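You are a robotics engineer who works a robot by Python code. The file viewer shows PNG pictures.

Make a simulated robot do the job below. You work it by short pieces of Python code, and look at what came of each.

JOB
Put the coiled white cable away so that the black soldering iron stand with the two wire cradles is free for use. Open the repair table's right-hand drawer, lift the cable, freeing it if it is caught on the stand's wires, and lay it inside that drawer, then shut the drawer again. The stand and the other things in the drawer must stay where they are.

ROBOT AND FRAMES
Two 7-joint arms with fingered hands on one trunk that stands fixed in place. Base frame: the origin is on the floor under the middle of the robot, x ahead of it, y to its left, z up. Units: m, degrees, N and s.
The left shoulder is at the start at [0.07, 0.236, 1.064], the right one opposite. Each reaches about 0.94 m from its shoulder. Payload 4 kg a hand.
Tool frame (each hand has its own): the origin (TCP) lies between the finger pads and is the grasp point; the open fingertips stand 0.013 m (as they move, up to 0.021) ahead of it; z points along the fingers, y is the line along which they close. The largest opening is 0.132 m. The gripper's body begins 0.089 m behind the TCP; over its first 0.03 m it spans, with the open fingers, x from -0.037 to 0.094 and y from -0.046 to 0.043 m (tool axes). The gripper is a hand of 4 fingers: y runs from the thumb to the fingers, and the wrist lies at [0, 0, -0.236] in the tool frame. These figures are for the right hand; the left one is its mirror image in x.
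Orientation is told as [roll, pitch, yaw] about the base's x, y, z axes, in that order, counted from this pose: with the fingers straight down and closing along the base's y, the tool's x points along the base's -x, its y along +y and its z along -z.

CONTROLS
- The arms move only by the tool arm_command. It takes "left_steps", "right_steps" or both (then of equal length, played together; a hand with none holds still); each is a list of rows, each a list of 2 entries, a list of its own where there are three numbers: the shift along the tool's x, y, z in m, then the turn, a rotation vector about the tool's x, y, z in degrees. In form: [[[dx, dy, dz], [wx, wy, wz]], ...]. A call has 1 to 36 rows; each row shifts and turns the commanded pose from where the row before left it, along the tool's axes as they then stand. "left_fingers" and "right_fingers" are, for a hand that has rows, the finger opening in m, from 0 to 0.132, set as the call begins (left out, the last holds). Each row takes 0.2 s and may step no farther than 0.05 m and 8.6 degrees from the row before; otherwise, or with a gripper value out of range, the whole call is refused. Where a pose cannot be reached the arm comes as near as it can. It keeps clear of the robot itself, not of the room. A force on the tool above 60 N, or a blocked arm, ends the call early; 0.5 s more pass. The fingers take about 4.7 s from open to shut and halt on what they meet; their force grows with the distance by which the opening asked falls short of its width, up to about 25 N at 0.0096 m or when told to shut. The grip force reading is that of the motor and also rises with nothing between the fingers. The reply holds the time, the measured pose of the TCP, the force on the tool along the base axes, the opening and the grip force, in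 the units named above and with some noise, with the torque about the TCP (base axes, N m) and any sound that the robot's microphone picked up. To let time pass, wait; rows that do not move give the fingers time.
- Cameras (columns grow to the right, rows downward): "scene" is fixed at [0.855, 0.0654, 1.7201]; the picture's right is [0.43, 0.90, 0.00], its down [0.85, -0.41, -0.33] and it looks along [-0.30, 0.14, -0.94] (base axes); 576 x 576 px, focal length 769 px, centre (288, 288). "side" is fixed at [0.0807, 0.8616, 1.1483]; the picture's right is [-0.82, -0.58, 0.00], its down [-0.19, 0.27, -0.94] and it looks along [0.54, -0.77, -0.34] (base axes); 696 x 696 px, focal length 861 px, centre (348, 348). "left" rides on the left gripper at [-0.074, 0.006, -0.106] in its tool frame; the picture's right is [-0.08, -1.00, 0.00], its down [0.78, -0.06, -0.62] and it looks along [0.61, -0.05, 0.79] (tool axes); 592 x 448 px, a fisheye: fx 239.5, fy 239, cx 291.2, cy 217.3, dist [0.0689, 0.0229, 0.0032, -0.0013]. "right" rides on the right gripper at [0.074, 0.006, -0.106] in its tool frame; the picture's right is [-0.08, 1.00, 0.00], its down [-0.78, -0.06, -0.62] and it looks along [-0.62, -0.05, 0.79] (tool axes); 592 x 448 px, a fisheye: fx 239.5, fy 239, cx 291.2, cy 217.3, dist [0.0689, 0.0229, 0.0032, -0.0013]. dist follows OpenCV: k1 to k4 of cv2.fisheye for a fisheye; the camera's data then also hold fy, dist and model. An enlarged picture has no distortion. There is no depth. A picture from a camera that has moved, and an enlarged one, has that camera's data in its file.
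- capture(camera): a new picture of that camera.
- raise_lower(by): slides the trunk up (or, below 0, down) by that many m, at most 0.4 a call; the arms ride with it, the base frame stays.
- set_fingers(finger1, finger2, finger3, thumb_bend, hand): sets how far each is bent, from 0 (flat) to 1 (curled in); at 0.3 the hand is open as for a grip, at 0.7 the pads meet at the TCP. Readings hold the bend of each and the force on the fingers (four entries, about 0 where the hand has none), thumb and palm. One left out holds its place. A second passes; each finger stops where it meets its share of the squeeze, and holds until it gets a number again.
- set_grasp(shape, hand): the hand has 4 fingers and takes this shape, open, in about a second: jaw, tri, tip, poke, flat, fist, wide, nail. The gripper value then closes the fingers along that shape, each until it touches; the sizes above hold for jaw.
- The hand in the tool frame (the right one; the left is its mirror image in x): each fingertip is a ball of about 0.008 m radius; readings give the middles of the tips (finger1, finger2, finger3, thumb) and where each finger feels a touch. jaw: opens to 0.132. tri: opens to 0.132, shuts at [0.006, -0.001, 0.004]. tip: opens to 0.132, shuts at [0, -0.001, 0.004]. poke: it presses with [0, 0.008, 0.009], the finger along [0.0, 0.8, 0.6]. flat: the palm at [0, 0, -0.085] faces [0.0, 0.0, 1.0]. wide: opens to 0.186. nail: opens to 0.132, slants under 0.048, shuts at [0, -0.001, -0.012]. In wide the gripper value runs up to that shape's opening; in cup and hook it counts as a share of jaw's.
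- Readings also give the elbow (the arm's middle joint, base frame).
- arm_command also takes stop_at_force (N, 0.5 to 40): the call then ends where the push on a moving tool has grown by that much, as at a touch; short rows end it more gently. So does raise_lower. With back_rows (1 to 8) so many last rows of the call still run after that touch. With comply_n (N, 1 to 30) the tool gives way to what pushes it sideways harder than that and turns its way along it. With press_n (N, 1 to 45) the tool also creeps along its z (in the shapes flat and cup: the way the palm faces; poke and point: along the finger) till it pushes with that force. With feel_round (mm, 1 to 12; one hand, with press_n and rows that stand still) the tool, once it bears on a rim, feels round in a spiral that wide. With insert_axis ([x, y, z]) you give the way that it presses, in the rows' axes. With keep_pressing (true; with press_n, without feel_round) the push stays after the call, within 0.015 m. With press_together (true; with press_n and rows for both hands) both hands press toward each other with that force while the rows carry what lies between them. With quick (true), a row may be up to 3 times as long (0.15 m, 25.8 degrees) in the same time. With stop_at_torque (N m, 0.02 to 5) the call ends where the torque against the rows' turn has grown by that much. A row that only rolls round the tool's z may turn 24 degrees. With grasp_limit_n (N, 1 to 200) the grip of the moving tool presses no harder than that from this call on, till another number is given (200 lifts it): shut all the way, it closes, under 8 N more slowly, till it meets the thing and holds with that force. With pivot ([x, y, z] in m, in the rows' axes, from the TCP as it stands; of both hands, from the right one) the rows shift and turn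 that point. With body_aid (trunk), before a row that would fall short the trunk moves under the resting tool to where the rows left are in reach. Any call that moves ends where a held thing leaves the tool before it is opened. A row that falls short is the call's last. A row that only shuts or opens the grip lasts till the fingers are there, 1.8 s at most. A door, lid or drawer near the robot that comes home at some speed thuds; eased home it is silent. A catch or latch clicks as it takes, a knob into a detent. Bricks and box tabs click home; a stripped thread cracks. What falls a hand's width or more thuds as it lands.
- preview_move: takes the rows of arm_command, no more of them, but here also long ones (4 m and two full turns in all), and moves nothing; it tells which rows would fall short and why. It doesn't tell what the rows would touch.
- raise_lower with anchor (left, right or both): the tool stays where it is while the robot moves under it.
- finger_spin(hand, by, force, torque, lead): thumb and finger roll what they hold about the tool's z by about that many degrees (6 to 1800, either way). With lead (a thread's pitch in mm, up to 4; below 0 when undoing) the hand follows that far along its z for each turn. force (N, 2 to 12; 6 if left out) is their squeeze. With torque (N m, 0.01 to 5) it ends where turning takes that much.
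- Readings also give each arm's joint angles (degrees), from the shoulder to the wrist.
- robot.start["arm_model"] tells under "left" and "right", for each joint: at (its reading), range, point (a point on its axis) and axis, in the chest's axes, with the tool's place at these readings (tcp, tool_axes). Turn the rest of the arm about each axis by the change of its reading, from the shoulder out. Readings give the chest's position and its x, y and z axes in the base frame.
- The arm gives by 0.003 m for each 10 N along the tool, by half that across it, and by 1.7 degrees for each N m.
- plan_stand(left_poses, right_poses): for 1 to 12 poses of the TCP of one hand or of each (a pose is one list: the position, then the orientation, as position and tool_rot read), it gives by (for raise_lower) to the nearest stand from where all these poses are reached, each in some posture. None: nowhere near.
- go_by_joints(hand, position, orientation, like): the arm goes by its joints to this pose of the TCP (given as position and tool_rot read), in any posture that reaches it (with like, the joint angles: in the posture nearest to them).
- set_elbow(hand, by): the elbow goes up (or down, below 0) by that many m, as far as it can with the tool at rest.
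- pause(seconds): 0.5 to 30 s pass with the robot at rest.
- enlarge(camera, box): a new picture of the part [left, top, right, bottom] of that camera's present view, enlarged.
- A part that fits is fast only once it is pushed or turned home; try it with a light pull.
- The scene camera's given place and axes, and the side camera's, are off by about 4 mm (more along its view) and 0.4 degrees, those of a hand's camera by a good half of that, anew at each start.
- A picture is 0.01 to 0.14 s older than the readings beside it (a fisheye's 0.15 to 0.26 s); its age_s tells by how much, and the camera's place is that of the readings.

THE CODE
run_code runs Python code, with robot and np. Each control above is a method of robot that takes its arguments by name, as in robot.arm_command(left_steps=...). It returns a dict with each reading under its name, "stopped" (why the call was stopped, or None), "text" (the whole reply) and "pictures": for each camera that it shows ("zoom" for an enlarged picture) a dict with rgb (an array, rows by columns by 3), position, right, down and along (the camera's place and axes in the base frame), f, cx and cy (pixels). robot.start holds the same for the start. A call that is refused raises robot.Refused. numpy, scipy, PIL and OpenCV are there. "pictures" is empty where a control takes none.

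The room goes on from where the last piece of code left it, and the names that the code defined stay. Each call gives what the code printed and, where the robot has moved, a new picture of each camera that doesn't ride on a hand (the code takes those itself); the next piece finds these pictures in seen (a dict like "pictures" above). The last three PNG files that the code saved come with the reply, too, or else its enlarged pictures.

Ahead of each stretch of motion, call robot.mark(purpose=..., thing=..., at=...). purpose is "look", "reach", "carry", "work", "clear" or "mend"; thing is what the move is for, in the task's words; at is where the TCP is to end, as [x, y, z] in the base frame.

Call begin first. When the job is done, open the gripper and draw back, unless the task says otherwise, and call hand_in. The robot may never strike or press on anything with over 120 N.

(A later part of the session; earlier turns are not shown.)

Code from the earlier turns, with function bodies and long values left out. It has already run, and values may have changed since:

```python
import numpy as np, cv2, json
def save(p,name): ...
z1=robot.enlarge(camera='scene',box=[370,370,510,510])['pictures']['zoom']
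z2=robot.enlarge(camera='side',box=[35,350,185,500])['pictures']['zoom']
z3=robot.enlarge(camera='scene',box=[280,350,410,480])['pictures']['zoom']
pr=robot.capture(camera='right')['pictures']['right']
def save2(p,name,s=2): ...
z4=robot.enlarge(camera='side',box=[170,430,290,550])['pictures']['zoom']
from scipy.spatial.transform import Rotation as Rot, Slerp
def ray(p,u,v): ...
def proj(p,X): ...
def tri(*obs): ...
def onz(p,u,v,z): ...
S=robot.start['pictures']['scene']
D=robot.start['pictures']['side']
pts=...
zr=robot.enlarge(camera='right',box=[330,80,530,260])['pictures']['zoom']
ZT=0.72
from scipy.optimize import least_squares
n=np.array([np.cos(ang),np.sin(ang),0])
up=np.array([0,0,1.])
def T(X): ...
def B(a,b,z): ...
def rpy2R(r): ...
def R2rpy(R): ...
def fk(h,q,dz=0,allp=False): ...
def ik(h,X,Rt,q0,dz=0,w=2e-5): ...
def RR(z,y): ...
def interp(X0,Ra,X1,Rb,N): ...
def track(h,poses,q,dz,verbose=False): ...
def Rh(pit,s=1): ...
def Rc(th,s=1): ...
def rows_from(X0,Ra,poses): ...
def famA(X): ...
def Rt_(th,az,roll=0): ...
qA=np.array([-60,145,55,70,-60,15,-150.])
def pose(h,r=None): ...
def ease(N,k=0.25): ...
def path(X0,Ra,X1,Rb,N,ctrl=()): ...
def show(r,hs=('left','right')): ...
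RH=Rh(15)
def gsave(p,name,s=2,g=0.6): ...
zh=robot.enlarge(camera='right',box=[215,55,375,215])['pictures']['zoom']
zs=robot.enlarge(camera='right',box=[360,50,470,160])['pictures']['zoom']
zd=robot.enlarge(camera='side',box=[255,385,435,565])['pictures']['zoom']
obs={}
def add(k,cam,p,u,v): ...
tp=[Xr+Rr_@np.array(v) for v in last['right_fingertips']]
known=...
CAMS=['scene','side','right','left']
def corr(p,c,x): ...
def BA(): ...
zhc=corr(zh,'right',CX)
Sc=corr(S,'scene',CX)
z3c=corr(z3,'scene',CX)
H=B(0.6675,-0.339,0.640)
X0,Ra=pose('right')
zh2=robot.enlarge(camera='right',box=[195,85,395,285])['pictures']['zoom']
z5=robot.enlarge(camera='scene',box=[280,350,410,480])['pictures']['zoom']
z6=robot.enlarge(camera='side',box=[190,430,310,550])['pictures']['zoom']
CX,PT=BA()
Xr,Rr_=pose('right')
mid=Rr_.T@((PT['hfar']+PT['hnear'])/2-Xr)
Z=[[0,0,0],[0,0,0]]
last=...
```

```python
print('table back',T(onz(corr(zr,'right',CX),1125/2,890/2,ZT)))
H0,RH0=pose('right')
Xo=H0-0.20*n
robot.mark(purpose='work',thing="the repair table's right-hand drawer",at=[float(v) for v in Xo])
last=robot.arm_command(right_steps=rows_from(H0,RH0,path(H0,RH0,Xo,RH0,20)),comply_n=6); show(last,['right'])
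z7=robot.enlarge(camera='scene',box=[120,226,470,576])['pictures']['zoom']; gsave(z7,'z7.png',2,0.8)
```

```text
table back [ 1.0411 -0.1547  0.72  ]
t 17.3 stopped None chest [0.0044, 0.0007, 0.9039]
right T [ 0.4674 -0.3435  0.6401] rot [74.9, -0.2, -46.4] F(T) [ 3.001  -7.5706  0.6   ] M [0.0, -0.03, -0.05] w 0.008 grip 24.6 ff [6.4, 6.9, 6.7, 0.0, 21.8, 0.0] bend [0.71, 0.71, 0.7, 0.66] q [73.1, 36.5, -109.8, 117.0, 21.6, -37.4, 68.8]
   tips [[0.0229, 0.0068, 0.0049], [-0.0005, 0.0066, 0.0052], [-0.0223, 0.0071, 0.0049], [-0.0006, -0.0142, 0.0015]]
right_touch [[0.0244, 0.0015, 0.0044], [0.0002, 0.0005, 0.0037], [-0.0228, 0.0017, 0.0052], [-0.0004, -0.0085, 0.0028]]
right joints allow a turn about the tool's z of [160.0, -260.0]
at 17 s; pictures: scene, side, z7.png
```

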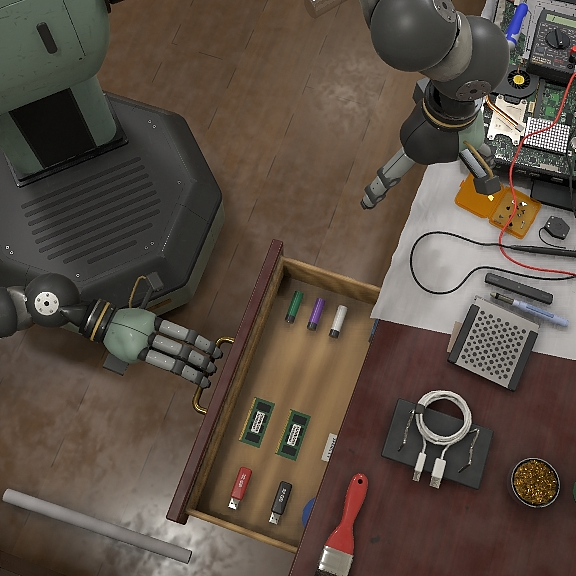

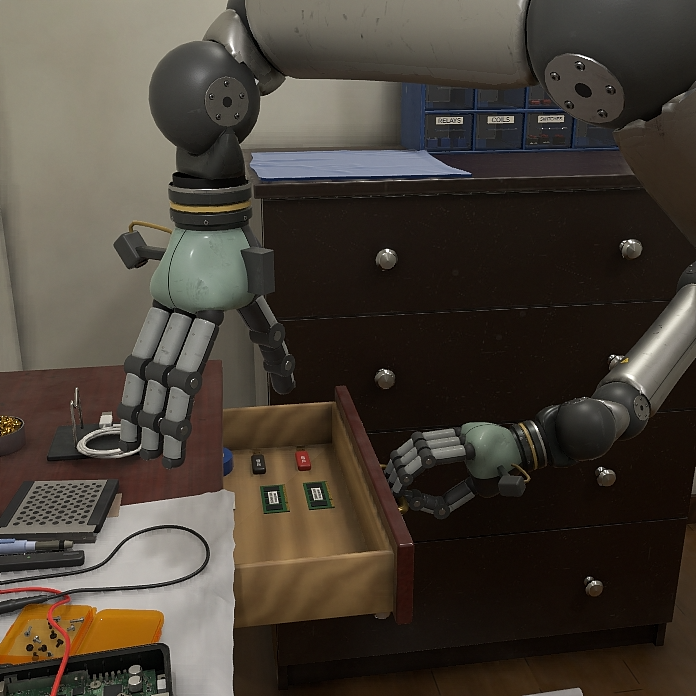

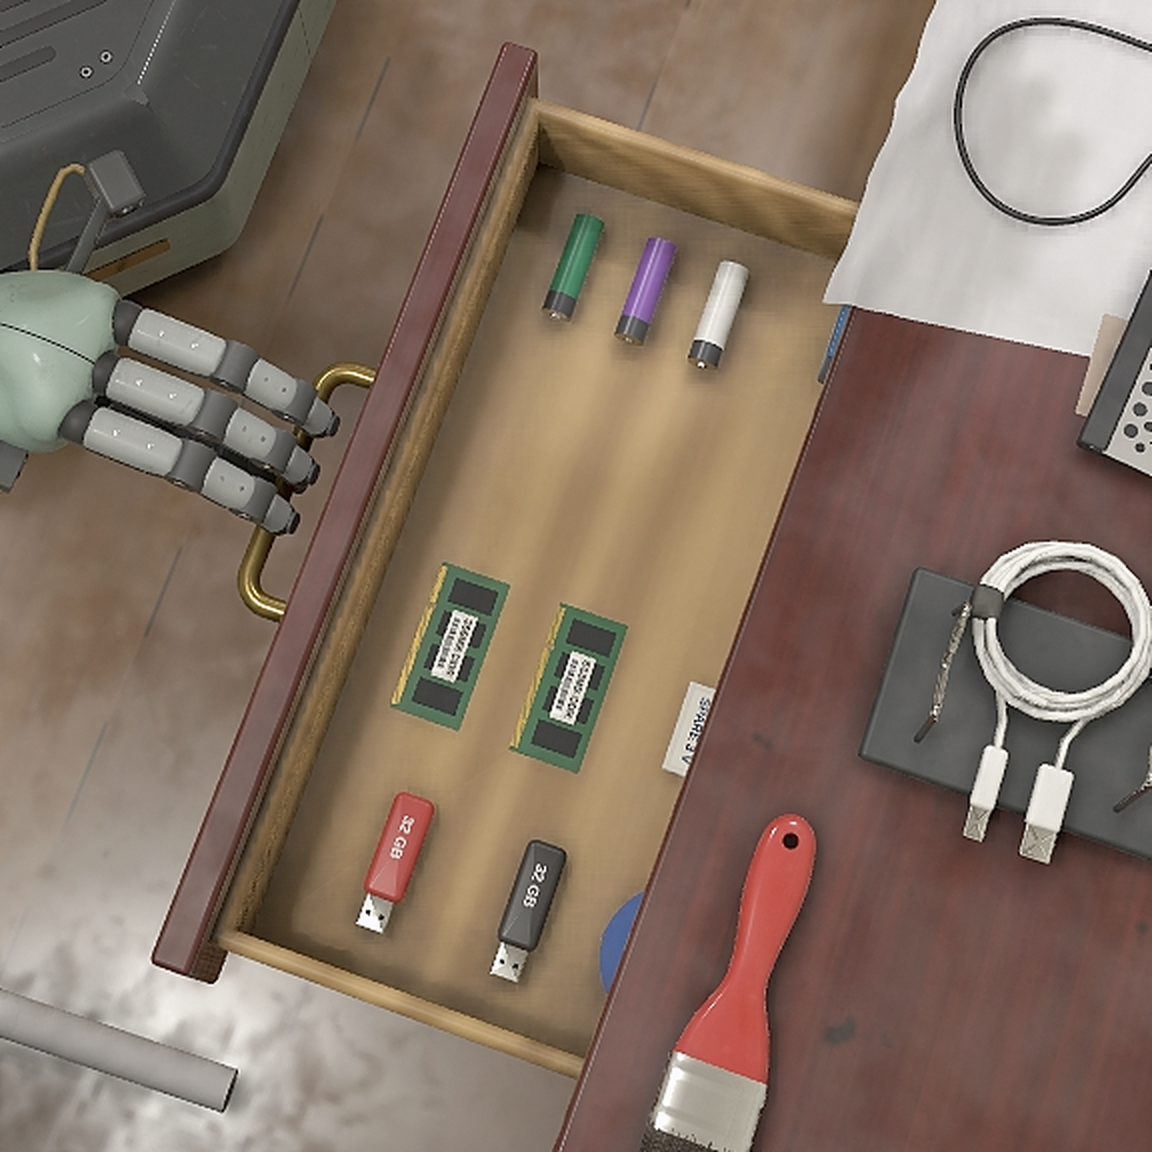

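```python
z8=robot.enlarge(camera='side',box=[210,375,430,595])['pictures']['zoom']; gsave(z8,'z8.png',2,0.8)
z7c=corr(z7,'scene',CX)
print('handle now',T(onz(z7c,333/2,378/2,0.6395)),T(onz(z7c,250/2,592/2,0.6395)),'before',T(onz(corr(z3,'scene',CX),305,160,.6395)),T(onz(corr(z3,'scene',CX),212,443,.6395)))
for k,(u,v,z) in {'bat1':(556,318,.612),'bat2':(628,343,.612),'bat3':(702,368,.612),'bat4':(822,383,.612),'ram1a':(443,563,.606),'ram1b':(510,585,.606),'ram2a':(561,604,.606),'ram2b':(628,626,.606),'label':(692,683,.606),
 'front L':(504,43,.685),'front R':(152,959,.685),'front in':(537,52,.685),'wall in':(540,118,.675),'wall in R':(245,932,.675),'side L':(852,222,.675),'side R':(583,1058,.675),'floorcorner':(541,163,.605)}.items():
    print(k,T(onz(z7c,u/2,v/2,z)))
Dc=corr(seen['side'],'side',CX)
for a,b in(((455,645),(319,495)),((574,686),(274,498))):
    X,e=tri((z7c,a[0]/2,a[1]/2),(Dc,*b));print(T(X),e)
```

```text
handle now [ 0.4706 -0.2957  0.6395] [ 0.4735 -0.3963  0.6395] before [ 0.6663 -0.2928  0.6395] [ 0.6687 -0.3881  0.6395]
bat1 [ 0.5501 -0.2269  0.612 ]
bat2 [ 0.585  -0.2264  0.612 ]
bat3 [ 0.6205 -0.2256  0.612 ]
bat4 [ 0.6737 -0.2129  0.612 ]
ram1a [ 0.5427 -0.3494  0.606 ]
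ram1b [ 0.5741 -0.3481  0.606 ]
ram2a [ 0.5983 -0.3479  0.606 ]
ram2b [ 0.6293 -0.3466  0.606 ]
label [ 0.6642 -0.3601  0.606 ]
front L [ 0.491  -0.1368  0.685 ]
front R [ 0.5023 -0.5496  0.685 ]
front in [ 0.5062 -0.1356  0.685 ]
wall in [ 0.5172 -0.1608  0.675 ]
wall in R [ 0.5311 -0.5271  0.675 ]
side L [ 0.662  -0.1579  0.675 ]
side R [ 0.6734 -0.524   0.675 ]
floorcorner [ 0.5159 -0.1563  0.605 ]
[ 0.5604 -0.3824  0.6131] [0.0013279717026455902, 0.0013279717026454328]
[ 0.6161 -0.3809  0.6146] [0.0006204971002418338, 0.0006204971002418874]
at 17 s; pictures: z8.png
```

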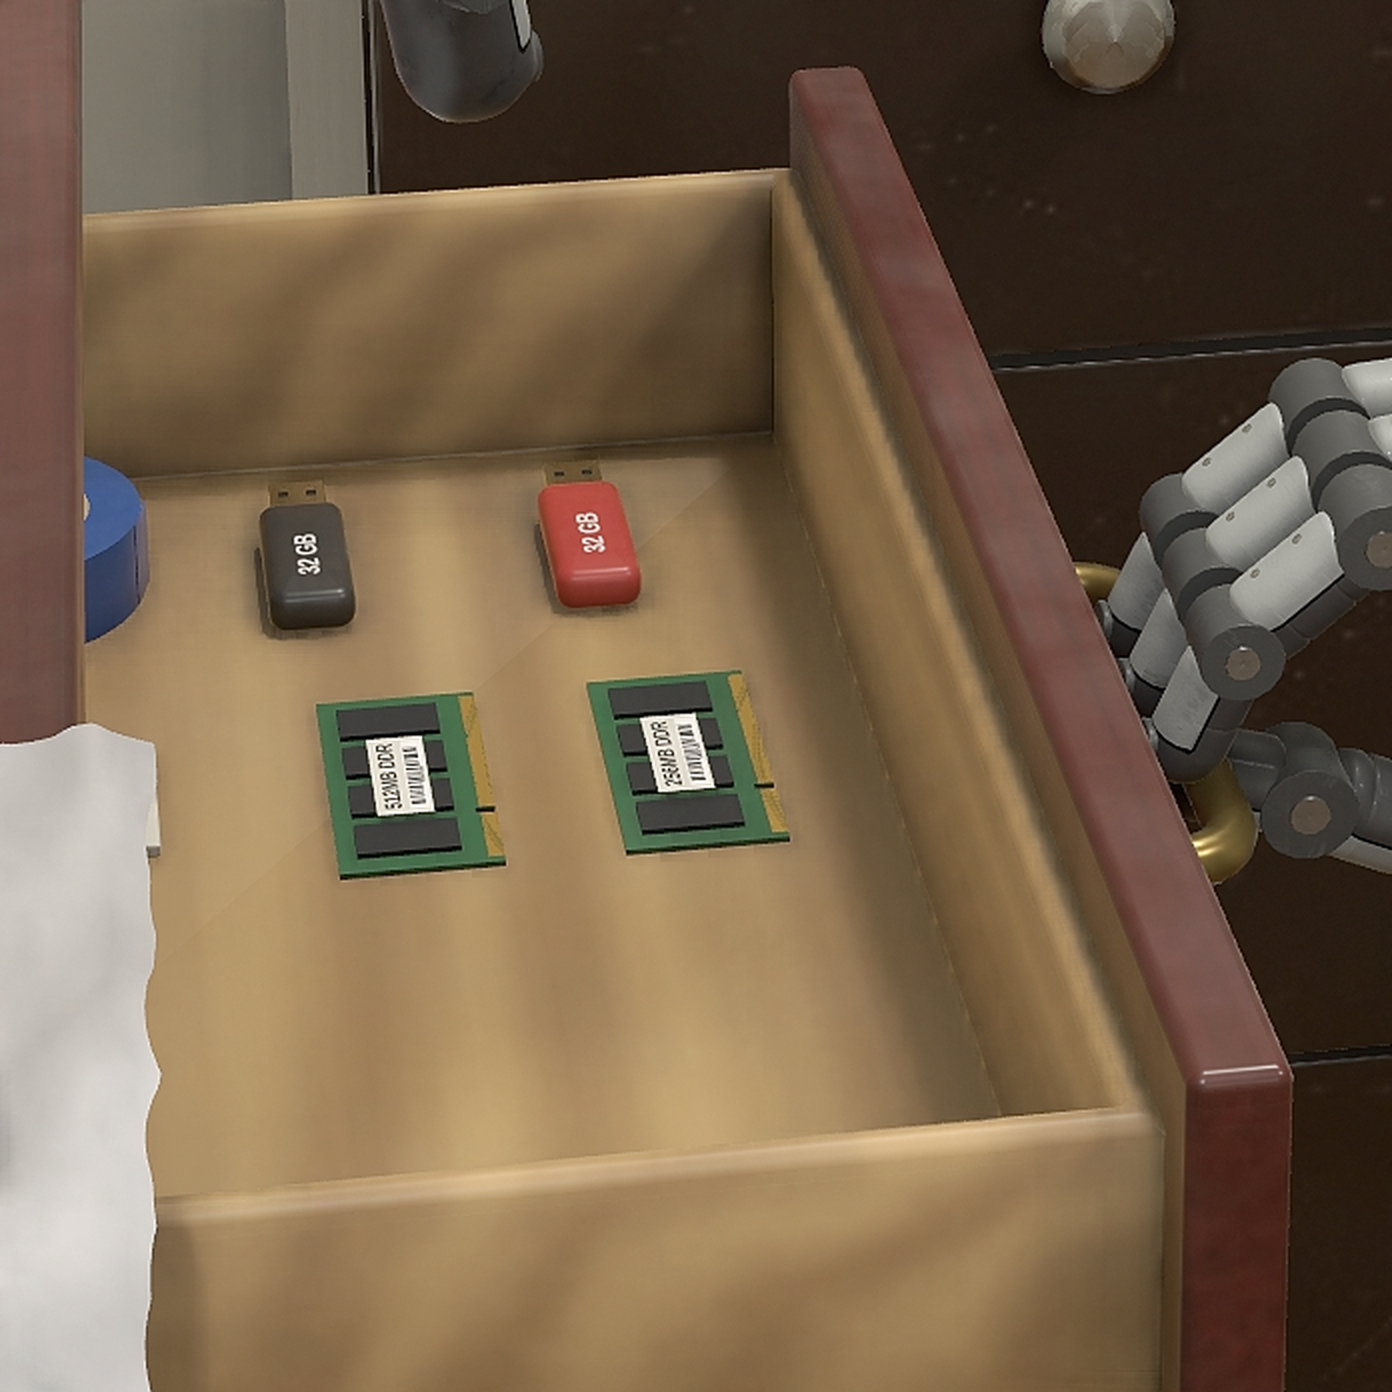

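```python
for k,a,b in(('ram1a',(443,563),(789,838)),('ram1b',(510,585),(627,852)),('ram2a',(561,604),(505,863)),('ram2b',(628,626),(341,877)),('ram1d',(459,729),(587,684)),('ram2d',(578,772),(317,704)),('frontL',(505,44),(1285,1070)),('frontR',(153,958),(858,68)),('wallL',(540,120),(1118,1108))):
    add(k,'scene',z7,a[0]/2,a[1]/2);add(k,'side',z8,b[0]/2,b[1]/2)
CX,PT=BA()
for k,v in PT.items():
    if k[0]!='k': print(k,T(v))
z1c=corr(z1,'scene',CX); z2c=corr(z2,'side',CX)
outer=[(255,88),(298,84),(335,88),(366,104),(391,130),(410,165),(418,205),(411,240),(385,277),(350,299),(311,308),(270,306),(232,287),(205,256),(190,220),(188,190),(205,125),(225,102)]
inner=[(300,118),(340,128),(370,155),(386,190),(386,220),(370,250),(345,268),(310,276),(275,268),(245,248),(222,218),(217,195),(235,150),(265,128)]
def fitc(P):
    P=np.array(P)[:,:2]; s=least_squares(lambda x:np.linalg.norm(P-x[:2],axis=1)-x[2],np.r_[P.mean(0),.03]); return s.x
print('outer',fitc([T(onz(z1c,u,v,.736)) for u,v in outer]),'inner',fitc([T(onz(z1c,u,v,.736)) for u,v in inner]))
cc=fitc([T(onz(z1c,u,v,.736)) for u,v in outer])[:2]
plug=[(175,452),(199,460),(246,478),(282,488),(253,435),(295,447),(184,412),(313,375),(203,342)]
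OUT=np.array([T(onz(z1c,u,v,.736))[:2]-cc for u,v in outer+plug])
for ph in(-90,-70,-60,-45,0,40,50,55,60,65,70,80,90):
    Rz=Rot.from_euler('z',ph,degrees=True).as_matrix()[:2,:2]; Q=OUT@Rz.T; print(ph,Q.min(0),Q.max(0),Q.max(0)-Q.min(0))
for psi in(25,35):
  for roll in(0,-8):
    for th in(28,33):
        Rg=Rt_(th,psi+43.7-90,roll); X=B(cc[0]+.03*np.cos(np.radians(psi)),cc[1]+.03*np.sin(np.radians(psi)),0.74)
        q,e,a=ik('left',X,Rg,qA,-0.16)
        Rz=Rot.from_euler('z',60,degrees=True).as_matrix(); Xp=B(0.61,-0.277,0.622)+Rz@(X-B(*cc,0.74))
        print(psi,roll,th,'y',T(Rg[:,1]),'pick',round(e,4),np.round(q),'place',[round(ik('left',Xp+hh*up,Rz@Rg,q,dz)[1],4) for dz in(-.16,-.25) for hh in(0,0.1)])
```

```text
cost 26.822458102889527 200
[[ 0.0007 -0.0014 -0.0014  0.004   0.0035 -0.0003]
 [-0.0026 -0.0005 -0.0009  0.0002 -0.0049  0.0025]
 [-0.0021  0.0018 -0.0014  0.0043  0.0007 -0.0062]
 [ 0.     -0.     -0.     -0.     -0.     -0.    ]]
standcorner near-front [ 0.7319 -0.3061  0.7292]
standcorner far-front [ 0.7338 -0.3831  0.729 ]
standcorner near-back [ 0.86   -0.3024  0.7299]
standcorner far-back [ 0.8618 -0.38    0.7299]
tall near top [ 0.8309 -0.3214  0.7836]
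tall far top [ 0.832  -0.3634  0.7838]
short near top [ 0.7514 -0.3238  0.7686]
short far top [ 0.7525 -0.3659  0.7687]
tall far foot [ 0.8323 -0.3684  0.7306]
short far foot [ 0.7528 -0.3703  0.73  ]
usbA tip [ 0.8074 -0.3984  0.7364]
usbC tip [ 0.7835 -0.3988  0.7349]
cable end [ 0.7934 -0.3419  0.7433]
hfar [ 0.6688 -0.3886  0.639 ]
hnear [ 0.6651 -0.2872  0.6397]
corner [ 0.6729 -0.5956  0.7203]
clothc [ 0.6623 -0.211   0.7198]
brush [ 0.718  -0.4207  0.7311]
tube1 [ 0.0524 -0.6363  0.0038]
tube2 [ 0.4762 -0.6093  0.0017]
foot1 [ 0.6828 -0.285   0.6409]
foot2 [ 0.6984 -0.3992  0.6378]
ram1a [ 0.5433 -0.3503  0.6126]
ram1b [ 0.5747 -0.3491  0.613 ]
ram2a [ 0.5984 -0.3489  0.6127]
ram2b [ 0.6296 -0.3477  0.6131]
ram1d [ 0.5764 -0.4155  0.6136]
ram2d [ 0.631  -0.4145  0.614 ]
frontL [ 0.4929 -0.1385  0.6895]
frontR [ 0.5022 -0.5489  0.6902]
wallL [ 0.5157 -0.1599  0.6711]
outer [ 0.7924 -0.3104  0.0359] inner [ 0.7935 -0.3108  0.0253]
-90 [-0.0887 -0.0362] [0.036  0.0345] [0.1247 0.0707]
-70 [-0.0878 -0.0492] [0.0363 0.0359] [0.124  0.0851]
-60 [-0.0833 -0.0615] [0.0358 0.0364] [0.1191 0.0979]
-45 [-0.0719 -0.0763] [0.0356 0.0356] [0.1074 0.1119]
0 [-0.0345 -0.0887] [0.0362 0.036 ] [0.0707 0.1247]
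40 [-0.0361 -0.0763] [0.0719 0.0359] [0.108  0.1121]
50 [-0.0357 -0.0669] [0.0802 0.0359] [0.1158 0.1029]
55 [-0.0355 -0.0615] [0.0834 0.0361] [0.1189 0.0975]
60 [-0.0351 -0.0556] [0.086  0.0359] [0.121  0.0915]
65 [-0.0346 -0.0492] [0.0879 0.036 ] [0.1225 0.0852]
70 [-0.0348 -0.0425] [0.0891 0.0364] [0.124  0.0789]
80 [-0.0354 -0.0347] [0.0896 0.0364] [0.125  0.0711]
90 [-0.036  -0.0345] [0.0887 0.0362] [0.1247 0.0707]
25 0 28 y [ 0.9063  0.4226 -0.    ] pick 0.0038 [ -66.  147.   53.   53.  -51.   28. -170.] place [np.float64(0.0085), np.float64(0.0033), np.float64(0.003), np.float64(0.007)]
25 0 33 y [ 0.9063  0.4226 -0.    ] pick 0.0 [ -65.  144.   53.   57.  -46.   26. -167.] place [np.float64(0.0112), np.float64(0.0049), np.float64(0.0046), np.float64(0.0078)]
25 -8 28 y [ 0.8975  0.4185 -0.1392] pick 0.0058 [ -66.  147.   48.   49.  -44.   39. -164.] place [np.float64(0.0), np.float64(0.0), np.float64(0.0), np.float64(0.0)]
25 -8 33 y [ 0.8975  0.4185 -0.1392] pick 0.0 [ -66.  145.   49.   51.  -40.   38. -163.] place [np.float64(0.0015), np.float64(0.0), np.float64(0.0), np.float64(0.0)]
35 0 28 y [ 0.8192  0.5736 -0.    ] pick 0.0015 [ -66.  147.   56.   55.  -55.   22. -161.] place [np.float64(0.0158), np.float64(0.0097), np.float64(0.0094), np.float64(0.0135)]
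35 0 33 y [0.8192 0.5736 0.    ] pick 0.0 [ -64.  143.   55.   63.  -49.   17. -158.] place [np.float64(0.0194), np.float64(0.0121), np.float64(0.0119), np.float64(0.0152)]
35 -8 28 y [ 0.8112  0.568  -0.1392] pick 0.0013 [ -66.  147.   52.   51.  -49.   32. -158.] place [np.float64(0.0059), np.float64(0.0009), np.float64(0.0007), np.float64(0.0044)]
35 -8 33 y [ 0.8112  0.568  -0.1392] pick 0.0 [ -66.  142.   56.   58.  -47.   25. -156.] place [np.float64(0.0105), np.float64(0.0042), np.float64(0.004), np.float64(0.0068)]
at 17 s; pictures: none, as the robot has not moved
```

```python
qB=np.array([112,18,-125,50,-60,20,-150.])
cc=np.array([0.793,-0.3106])
for psi in(25,30,35,40):
    for th in(24,27,30):
        Rg=Rt_(th,psi+43.7-90,0); X=B(cc[0]+.0306*np.cos(np.radians(psi)),cc[1]+.0306*np.sin(np.radians(psi)),0.741)
        q,e,a=ik('left',X,Rg,qB,-0.16); q1,e1,a1=ik('left',X+0.06*up,Rg,q,-0.16); q0,e0,a0=ik('left',X-0.13*Rg[:,2],Rg,q,-0.16)
        Rz=Rot.from_euler('z',72,degrees=True).as_matrix(); Xp=B(0.61,-0.302,0.624)+Rz@(X-B(*cc,0.741))
        q2,w,e2=track('left',interp(X+0.06*up,Rg,Xp+0.1*up,Rz@Rg,8)+interp(Xp+0.1*up,Rz@Rg,Xp,Rz@Rg,3),q1,-0.16)
        print(psi,th,'pre',round(e0,4),np.round(q0),'pick',round(e,4),np.round(q),'lift',round(e1,4),round(q1[3]),'place',w,np.round(q2))
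z9=robot.enlarge(camera='side',box=[80,190,370,480])['pictures']['zoom']; gsave(z9,'z9.png',1,0.7)
```

```text
25 24 pre 0.0 [ 129.   26. -142.   48.  -59.   47. -172.] pick 0.0 [ 113.   24. -136.   39.  -52.   42. -170.] lift 0.0 33 place [0.     0.0034] [ 113.   20. -125.   91.  -74.    0.  -63.]
25 27 pre 0.0 [ 130.   33. -135.   55.  -60.   39. -172.] pick 0.0 [ 113.   28. -131.   45.  -51.   35. -171.] lift 0.0 39 place [0.     0.0028] [ 112.   19. -124.   91.  -77.   -4.  -61.]
25 30 pre 0.0 [ 130.   39. -129.   61.  -61.   32. -172.] pick 0.0 [ 114.   32. -127.   51.  -49.   30. -170.] lift 0.0 46 place [0.     0.0022] [ 112.   18. -125.   92.  -78.   -5.  -58.]
30 24 pre 0.0 [ 128.   28. -134.   49.  -66.   40. -171.] pick 0.0 [ 113.   25. -133.   42.  -55.   36. -167.] lift 0.0 35 place [0.     0.0032] [ 112.   18. -124.   88.  -77.    1.  -59.]
30 27 pre 0.0 [ 129.   35. -129.   58.  -65.   32. -169.] pick 0.0 [ 114.   29. -128.   48.  -53.   30. -166.] lift 0.0 42 place [0.     0.0025] [ 112.   17. -126.   89.  -77.   -0.  -56.]
30 30 pre 0.0 [ 130.   40. -126.   65.  -63.   27. -166.] pick 0.0 [ 114.   33. -126.   54.  -51.   25. -165.] lift 0.0 49 place [0.    0.002] [ 113.   15. -127.   90.  -78.   -2.  -54.]
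35 24 pre 0.0 [ 128.   29. -131.   52.  -68.   34. -166.] pick 0.0 [ 113.   26. -130.   44.  -57.   31. -163.] lift 0.0 37 place [0.     0.0029] [ 113.   16. -126.   86.  -77.    4.  -54.]
35 27 pre 0.0 [ 129.   35. -126.   61.  -67.   27. -163.] pick 0.0 [ 114.   30. -127.   51.  -55.   25. -161.] lift 0.0 45 place [0.     0.0022] [ 113.   14. -127.   87.  -77.    3.  -52.]
35 30 pre 0.0 [ 130.   40. -124.   68.  -65.   22. -160.] pick 0.0 [ 115.   34. -125.   57.  -52.   21. -160.] lift 0.0 52 place [0.     0.0017] [ 113.   12. -129.   87.  -78.    2.  -50.]
40 24 pre 0.0 [ 128.   30. -128.   55.  -70.   30. -160.] pick 0.0 [ 114.   26. -128.   46.  -59.   27. -158.] lift 0.0 39 place [0.     0.0027] [ 113.   14. -128.   84.  -77.    8.  -50.]
40 27 pre 0.0 [ 129.   36. -124.   63.  -68.   24. -157.] pick 0.0 [ 114.   31. -125.   53.  -57.   22. -156.] lift 0.0 47 place [0.     0.0019] [ 113.   11. -129.   84.  -78.    7.  -48.]
40 30 pre 0.0 [ 130.   40. -123.   71.  -66.   19. -154.] pick 0.0 [ 115.   34. -124.   59.  -54.   17. -154.] lift 0.0 54 place [0.     0.0015] [ 114.    9. -131.   85.  -78.    6.  -46.]
at 17 s; pictures: z9.png
```

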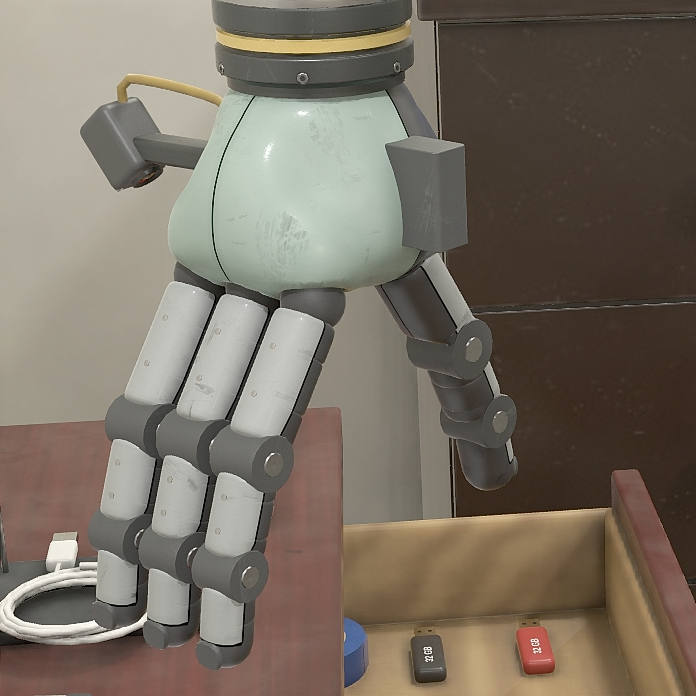

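```python
psi=32; RG=Rt_(25,psi+43.7-90,0); XG=B(cc[0]+.0306*np.cos(np.radians(psi)),cc[1]+.0306*np.sin(np.radians(psi)),0.741)
preL=XG-0.13*RG[:,2]
q0,e0,a0=ik('left',preL,RG,np.array([126,29,-129,53,-68,35,-164.]),-0.16); print(q0,e0,preL)
robot.mark(purpose='reach',thing='the coiled white cable',at=[float(v) for v in XG])
last=robot.set_fingers(finger1=0.62,finger2=0.63,finger3=1.0,thumb_bend=0.63,hand='left'); show(last)
try:
    last=robot.go_by_joints(hand='left',position=[float(v) for v in preL],orientation=[float(v) for v in R2rpy(RG)],like=[float(v) for v in q0]); show(last)
except robot.Refused as ex: print('refused',ex)
pl1=robot.capture(camera='left')['pictures']['left']; gsave(pl1,'l.png',2,0.8)
```

```text
[ 128.3072   30.9667 -130.3457   53.2436  -66.8435   34.5147 -168.2608] 2.758716216903082e-07 [0.7422 0.3665 0.8588]
t 19.4 stopped None chest [0.0044, 0.0007, 0.9039]
left T [ 0.6668 -0.0681  0.8748] rot [-0.1, 0.0, 0.1] F(T) [-0.0595 -0.4965  0.    ] M [-0.01, -0.01, 0.0] w 0.0346 grip 0.0 ff [0.0, 0.0, 0.1, 0.1, 0.0, 0.1] bend [0.62, 0.63, 0.75, 0.63] q [-26.3, 146.3, 26.6, 81.5, -84.0, 49.7, -158.6]
   tips [[-0.0235, 0.0228, 0.0061], [-0.0005, 0.0202, 0.0057], [0.0234, -0.0023, -0.0001], [0.0001, -0.0226, 0.0033]]
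right T [ 0.4672 -0.3435  0.6401] rot [74.9, -0.2, -46.4] F(T) [ 2.6202 -6.3769  1.1   ] M [-0.04, -0.02, -0.01] w 0.008 grip 24.9 ff [6.5, 6.9, 6.8, 0.0, 21.8, 0.0] bend [0.71, 0.71, 0.7, 0.66] q [73.1, 36.5, -109.8, 117.0, 21.5, -37.4, 68.8]
   tips [[0.0229, 0.0068, 0.0049], [-0.0005, 0.0066, 0.0052], [-0.0223, 0.0071, 0.0049], [-0.0006, -0.0142, 0.0015]]
left_mean force [-0.04, -0.12, 0.01]
right_mean force [6.63, -2.71, 0.03]
right_touch [[0.0231, 0.0011, 0.0038], [0.0006, 0.001, 0.0041], [-0.0226, 0.0021, 0.0057], [0.0003, -0.0088, 0.0029]]
t 26.2 stopped None chest [0.0048, 0.0005, 0.9036]
left T [ 0.7889 -0.2478  0.8595] rot [0.0, -25.2, -14.4] F(T) [-0.3486 -0.2201 -0.9   ] M [0.03, -0.01, 0.0] w 0.0336 grip 0.0 ff [0.0, 0.1, 0.0, 0.0, 0.1, 0.0] bend [0.62, 0.63, 1.0, 0.63] q [129.8, 32.3, -130.6, 56.3, -66.1, 33.6, -166.8]
   tips [[-0.0226, 0.0208, 0.0058], [0.001, 0.0198, 0.0051], [0.0231, -0.0221, -0.044], [-0.0004, -0.0215, 0.0041]]
right T [ 0.467  -0.3435  0.6401] rot [74.9, -0.2, -46.4] F(T) [ 2.0547 -6.3897  0.1   ] M [0.02, -0.07, -0.04] w 0.008 grip 25.5 ff [6.5, 7.1, 6.9, 0.0, 22.2, 0.1] bend [0.71, 0.71, 0.7, 0.66] q [73.2, 36.6, -109.8, 117.2, 21.5, -37.5, 68.8]
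   tips [[0.0227, 0.0066, 0.0034], [-0.0005, 0.0066, 0.0052], [-0.0223, 0.0071, 0.0049], [-0.0006, -0.0142, 0.0015]]
right_touch [[0.0223, 0.0009, 0.0026], [0.0002, 0.0011, 0.0042], [-0.0237, 0.002, 0.0053], [0.0004, -0.0094, 0.0024]]
at 26 s; pictures: scene, side, l.png
```

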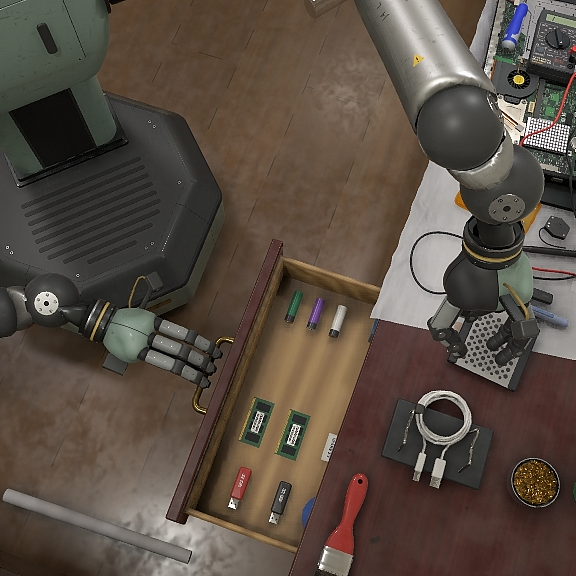

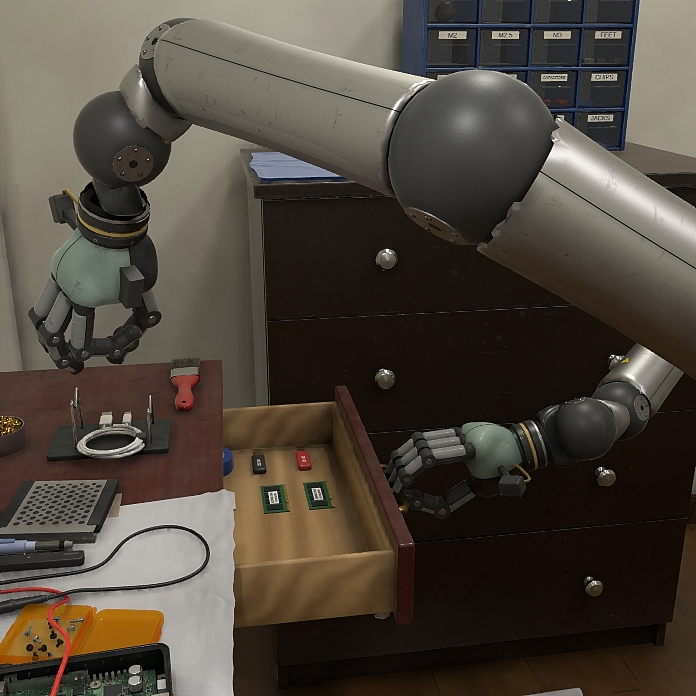

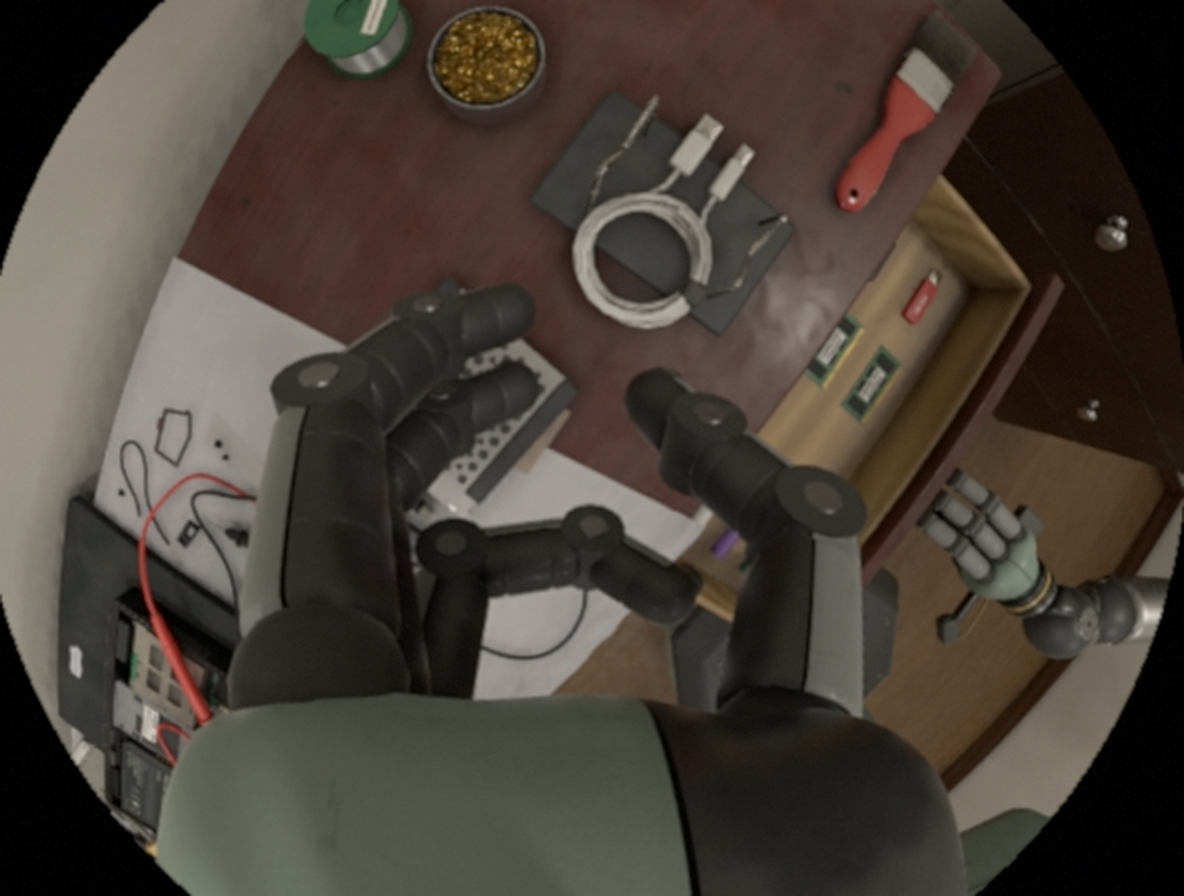

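```python
zl=robot.enlarge(camera='left',box=[225,35,415,225])['pictures']['zoom']; gsave(zl,'zl.png',2,0.8)
z10=robot.enlarge(camera='side',box=[15,250,185,420])['pictures']['zoom']; gsave(z10,'z10.png',1,0.7)
z11=robot.enlarge(camera='scene',box=[415,270,545,400])['pictures']['zoom']; gsave(z11,'z11.png',1,0.7)
XL1,RL1=pose('left'); tl1=[XL1+RL1@np.array(v) for v in last['left_fingertips']]
for k in pts:
    if k in PT: print(k,2*proj(zl,PT[k]))
for X in tl1: print(2*proj(zl,X),proj(corr(z10,'side',CX),X),proj(corr(z11,'scene',CX),X))
```

```text
standcorner near-front [754.6513 909.0851]
standcorner far-front [984.6573 595.1017]
standcorner near-back [255.879 542.019]
standcorner far-back [480.6691 175.7623]
tall near top [448.78   461.8255]
tall far top [608.1123 208.91  ]
short near top [806.1444 769.332 ]
short far top [957.5008 560.1211]
tall far foot [566.7724 334.583 ]
short far foot [877.3991 589.1963]
usbA tip [773.2501 266.2412]
usbC tip [866.1137 352.9012]
cable end [653.3011 566.5409]
[220.9237 843.3136] [206.2856 415.0444] [378.3465 406.5656]
[ 232.4916 1043.4162] [252.3186 475.3772] [341.8416 337.1926]
[ 626.7704 1560.7165] [482.6842 339.4643] [174.3518 180.68  ]
[ 597.8881 1061.6626] [412.9005 429.1856] [192.257 368.344]
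at 26 s; pictures: zl.png, z10.png, z11.png
```

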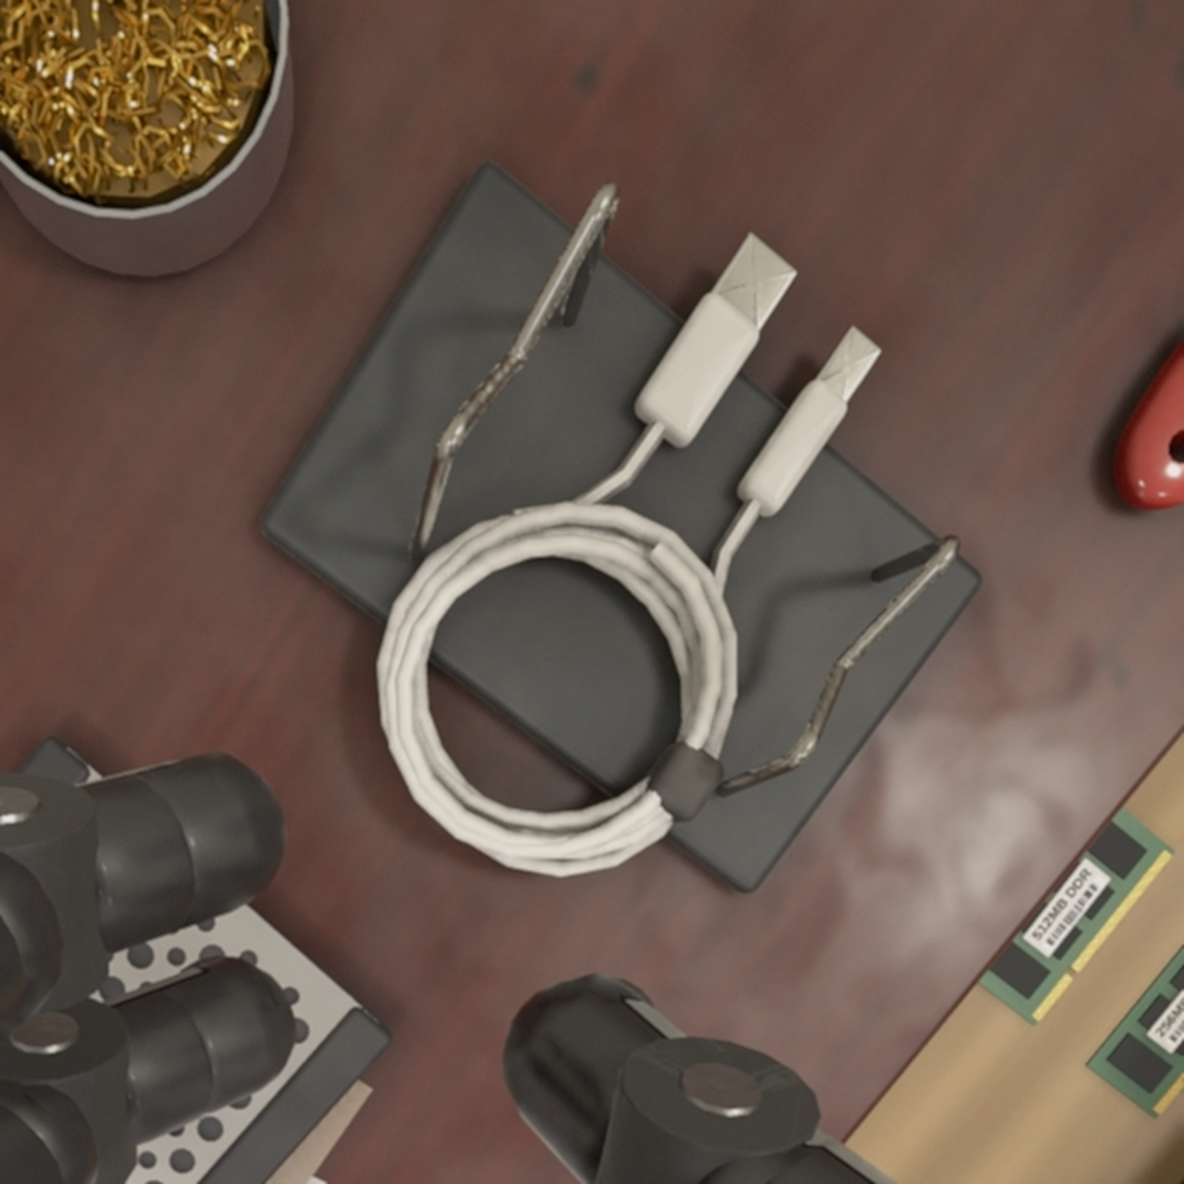

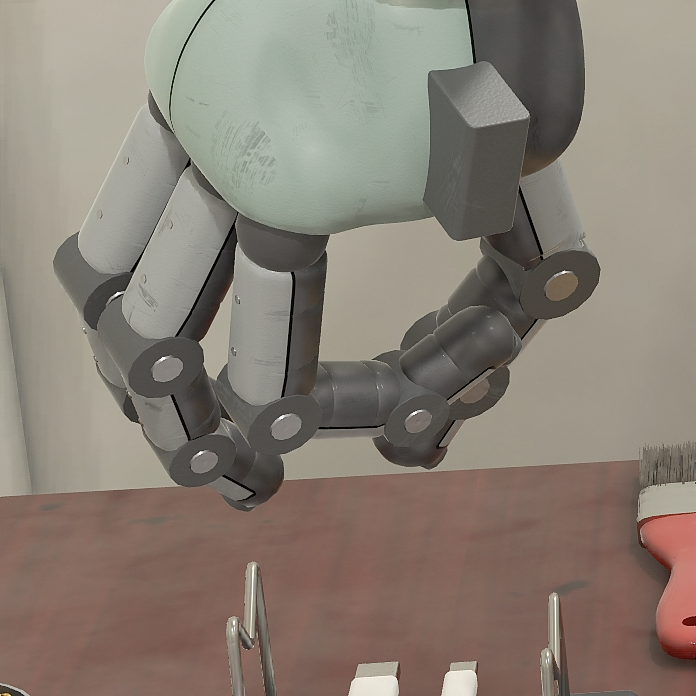

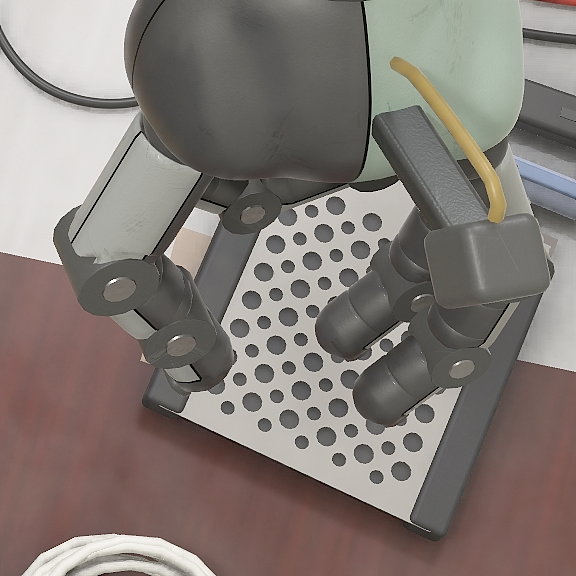

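```python
for k,(u,v) in {'standcorner near-front':(748,890),'standcorner far-front':(979,578),'standcorner near-back':(265,527),'standcorner far-back':(486,163),'tall near top':(447,445),'tall far top':(609,194),'short near top':(801,755),'short far top':(950,546),'tall far foot':(570,321),'short far foot':(876,576),'usbA tip':(774,252),'usbC tip':(868,337),'cable end':(658,549)}.items(): add(k,'left',zl,u/2,v/2)
known=[k for k in known if k[0]!='side']
known+=[('left',zl,213/2,826/2,tl1[0]),('left',zl,232/2,1022/2,tl1[1]),('left',zl,580/2,1050/2,tl1[3]),('scene',z11,382,398,tl1[0]),('scene',z11,344,333,tl1[1]),('scene',z11,203,362,tl1[3]),('side',z10,252,473,tl1[1]),('side',z10,406,433,tl1[3]),('side',z10,484,339,tl1[2])]
CX,PT=BA()
for k,v in PT.items():
    if k[0]!='k': print(k,T(v))
z1c=corr(z1,'scene',CX); z2c=corr(z2,'side',CX); zlc=corr(zl,'left',CX)
o2=[(378,670),(392,610),(425,560),(480,523),(570,502),(640,512),(700,560),(736,645),(735,700),(620,862),(560,876),(500,864),(440,826),(398,770),(382,720)]
i2=[(428,675),(440,620),(480,578),(545,556),(600,570),(655,620),(680,690),(635,790),(560,812),(490,797),(445,750)]
for z in(.733,.737): print(z,'L outer',fitc([T(onz(zlc,u/2,v/2,z)) for u,v in o2]),'inner',fitc([T(onz(zlc,u/2,v/2,z)) for u,v in i2]),'S',fitc([T(onz(z1c,u,v,z)) for u,v in outer]))
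def onb(p,u,v,b):
    o,d=ray(p,u,v);o=T(o);d=T(d);return o+d*(b-o[1])/d[1]
c0=fitc([T(onz(zlc,u/2,v/2,.735)) for u,v in o2])
print('bundle top/bottom at near side',onb(z2c,335,466,c0[1]+0.0305),onb(z2c,335,504,c0[1]+0.0305))
bb=T(PT['standcorner near-back'])[1]; print('base top/bottom',onb(z2c,66,493,bb),onb(z2c,66,517,bb))
print('tall near foot',T(onz(zlc,418/2,550/2,.729)),'short near foot',T(onz(zlc,722/2,790/2,.729)),'strap',T(onz(zlc,722/2,775/2,.738)),T(onz(zlc,690/2,820/2,.738)))
```

```text
cost 32.46907531669508 240
[[ 0.0004 -0.0008  0.0003  0.0029  0.0036  0.0003]
 [-0.0036  0.      0.0028  0.0012 -0.0047  0.0022]
 [-0.0016  0.0021 -0.0005  0.0026 -0.0008 -0.006 ]
 [ 0.0008  0.0021 -0.0023 -0.0028  0.     -0.0015]]
standcorner near-front [ 0.7324 -0.3077  0.729 ]
standcorner far-front [ 0.7341 -0.3848  0.7288]
standcorner near-back [ 0.8595 -0.3043  0.7297]
standcorner far-back [ 0.8613 -0.3818  0.7298]
tall near top [ 0.8309 -0.3228  0.7833]
tall far top [ 0.8319 -0.3649  0.7836]
short near top [ 0.7513 -0.3249  0.7683]
short far top [ 0.7526 -0.367   0.7684]
tall far foot [ 0.832  -0.3701  0.7306]
short far foot [ 0.7527 -0.3718  0.73  ]
usbA tip [ 0.8072 -0.4     0.7364]
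usbC tip [ 0.7833 -0.4006  0.7351]
cable end [ 0.7931 -0.3439  0.7433]
hfar [ 0.669  -0.39    0.6391]
hnear [ 0.665  -0.2882  0.64  ]
corner [ 0.6731 -0.5965  0.7208]
clothc [ 0.6625 -0.2128  0.72  ]
brush [ 0.718  -0.4222  0.7312]
tube1 [ 0.054  -0.6377  0.006 ]
tube2 [ 0.4769 -0.611   0.0049]
foot1 [ 0.6848 -0.2862  0.6406]
foot2 [ 0.6991 -0.4005  0.6377]
ram1a [ 0.5437 -0.3521  0.6129]
ram1b [ 0.5751 -0.3508  0.6133]
ram2a [ 0.5987 -0.3507  0.613 ]
ram2b [ 0.6298 -0.3495  0.6134]
ram1d [ 0.5767 -0.4171  0.614 ]
ram2d [ 0.6312 -0.4161  0.6144]
frontL [ 0.4935 -0.1406  0.6895]
frontR [ 0.5026 -0.55    0.6906]
wallL [ 0.5163 -0.162   0.6712]
0.733 L outer [ 0.7918 -0.3145  0.037 ] inner [ 0.7933 -0.314   0.0256] S [ 0.7927 -0.3115  0.0359]
0.737 L outer [ 0.792  -0.3136  0.0364] inner [ 0.7935 -0.3132  0.0252] S [ 0.7922 -0.3124  0.0358]
bundle top/bottom at near side [ 0.7933 -0.2835  0.742 ] [ 0.7942 -0.2835  0.7324]
base top/bottom [ 0.8574 -0.3043  0.7296] [ 0.8581 -0.3043  0.7235]
tall near foot [ 0.8316 -0.3197  0.729 ] short near foot [ 0.7512 -0.3203  0.729 ] strap [ 0.7549 -0.3205  0.738 ] [ 0.7546 -0.3097  0.738 ]
at 26 s; pictures: none, as the robot has not moved
```

```python
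cc=np.array([0.7927,-0.3131])
PB=B(cc[0]+.0308*np.cos(np.radians(psi)),cc[1]+.0308*np.sin(np.radians(psi)),0.7375)
XG=PB-0.0045*RG[:,2]+0.002*RG[:,1]
robot.mark(purpose='reach',thing='the coiled white cable',at=[float(v) for v in XG])
X0,Ra=pose('left'); X1=XG-0.02*RG[:,2]
P=path(X0,Ra,X1,RG,9); pv=robot.preview_move(left_steps=rows_from(X0,Ra,P+[(XG,RG),(XG+0.06*up,RG)]))['text']; print(pv)
if 'would fall short' not in pv:
    last=robot.arm_command(left_steps=rows_from(X0,Ra,P)); show(last,['left']); print(T(X1),T(XG))
    zl2=robot.enlarge(camera='left',box=[205,55,445,295])['pictures']['zoom']; gsave(zl2,'zl.png',2,0.8)
    z12=robot.enlarge(camera='side',box=[35,350,185,500])['pictures']['zoom']; gsave(z12,'z10.png',1,0.7)
    z13=robot.enlarge(camera='scene',box=[390,350,530,490])['pictures']['zoom']; gsave(z13,'z11.png',1,0.7)
```

```text
every row is in reach
left fingertips at the last pose, as now bent (base frame): [[0.824, 0.369, 0.805], [0.803, 0.373, 0.796], [0.753, 0.343, 0.831], [0.793, 0.334, 0.797]]
t 28.5 stopped None chest [0.0037, 0.0004, 0.9033]
left T [ 0.8152 -0.2872  0.7572] rot [-0.1, -24.8, -14.3] F(T) [ 0.6378 -0.0563 -0.3   ] M [0.0, -0.02, -0.03] w 0.0336 grip 0.0 ff [0.0, 0.0, 0.1, 0.0, 0.0, 0.0] bend [0.62, 0.63, 1.0, 0.63] q [117.1, 29.2, -130.0, 50.1, -56.7, 31.0, -164.6]
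   tips [[-0.0226, 0.0208, 0.0058], [0.001, 0.0198, 0.0051], [0.0231, -0.0221, -0.044], [-0.0004, -0.0215, 0.0041]]
right_touch [[0.0228, 0.0017, 0.0032], [0.0007, 0.001, 0.0041], [-0.0224, 0.0026, 0.0043], [0.0008, -0.0093, 0.0034]]
left joints allow a turn about the tool's z of [20.0, -360.0]
[ 0.815  -0.2869  0.7597] [ 0.8195 -0.2941  0.7416]
at 28 s; pictures: scene, side, zl.png, z10.png, z11.png
```

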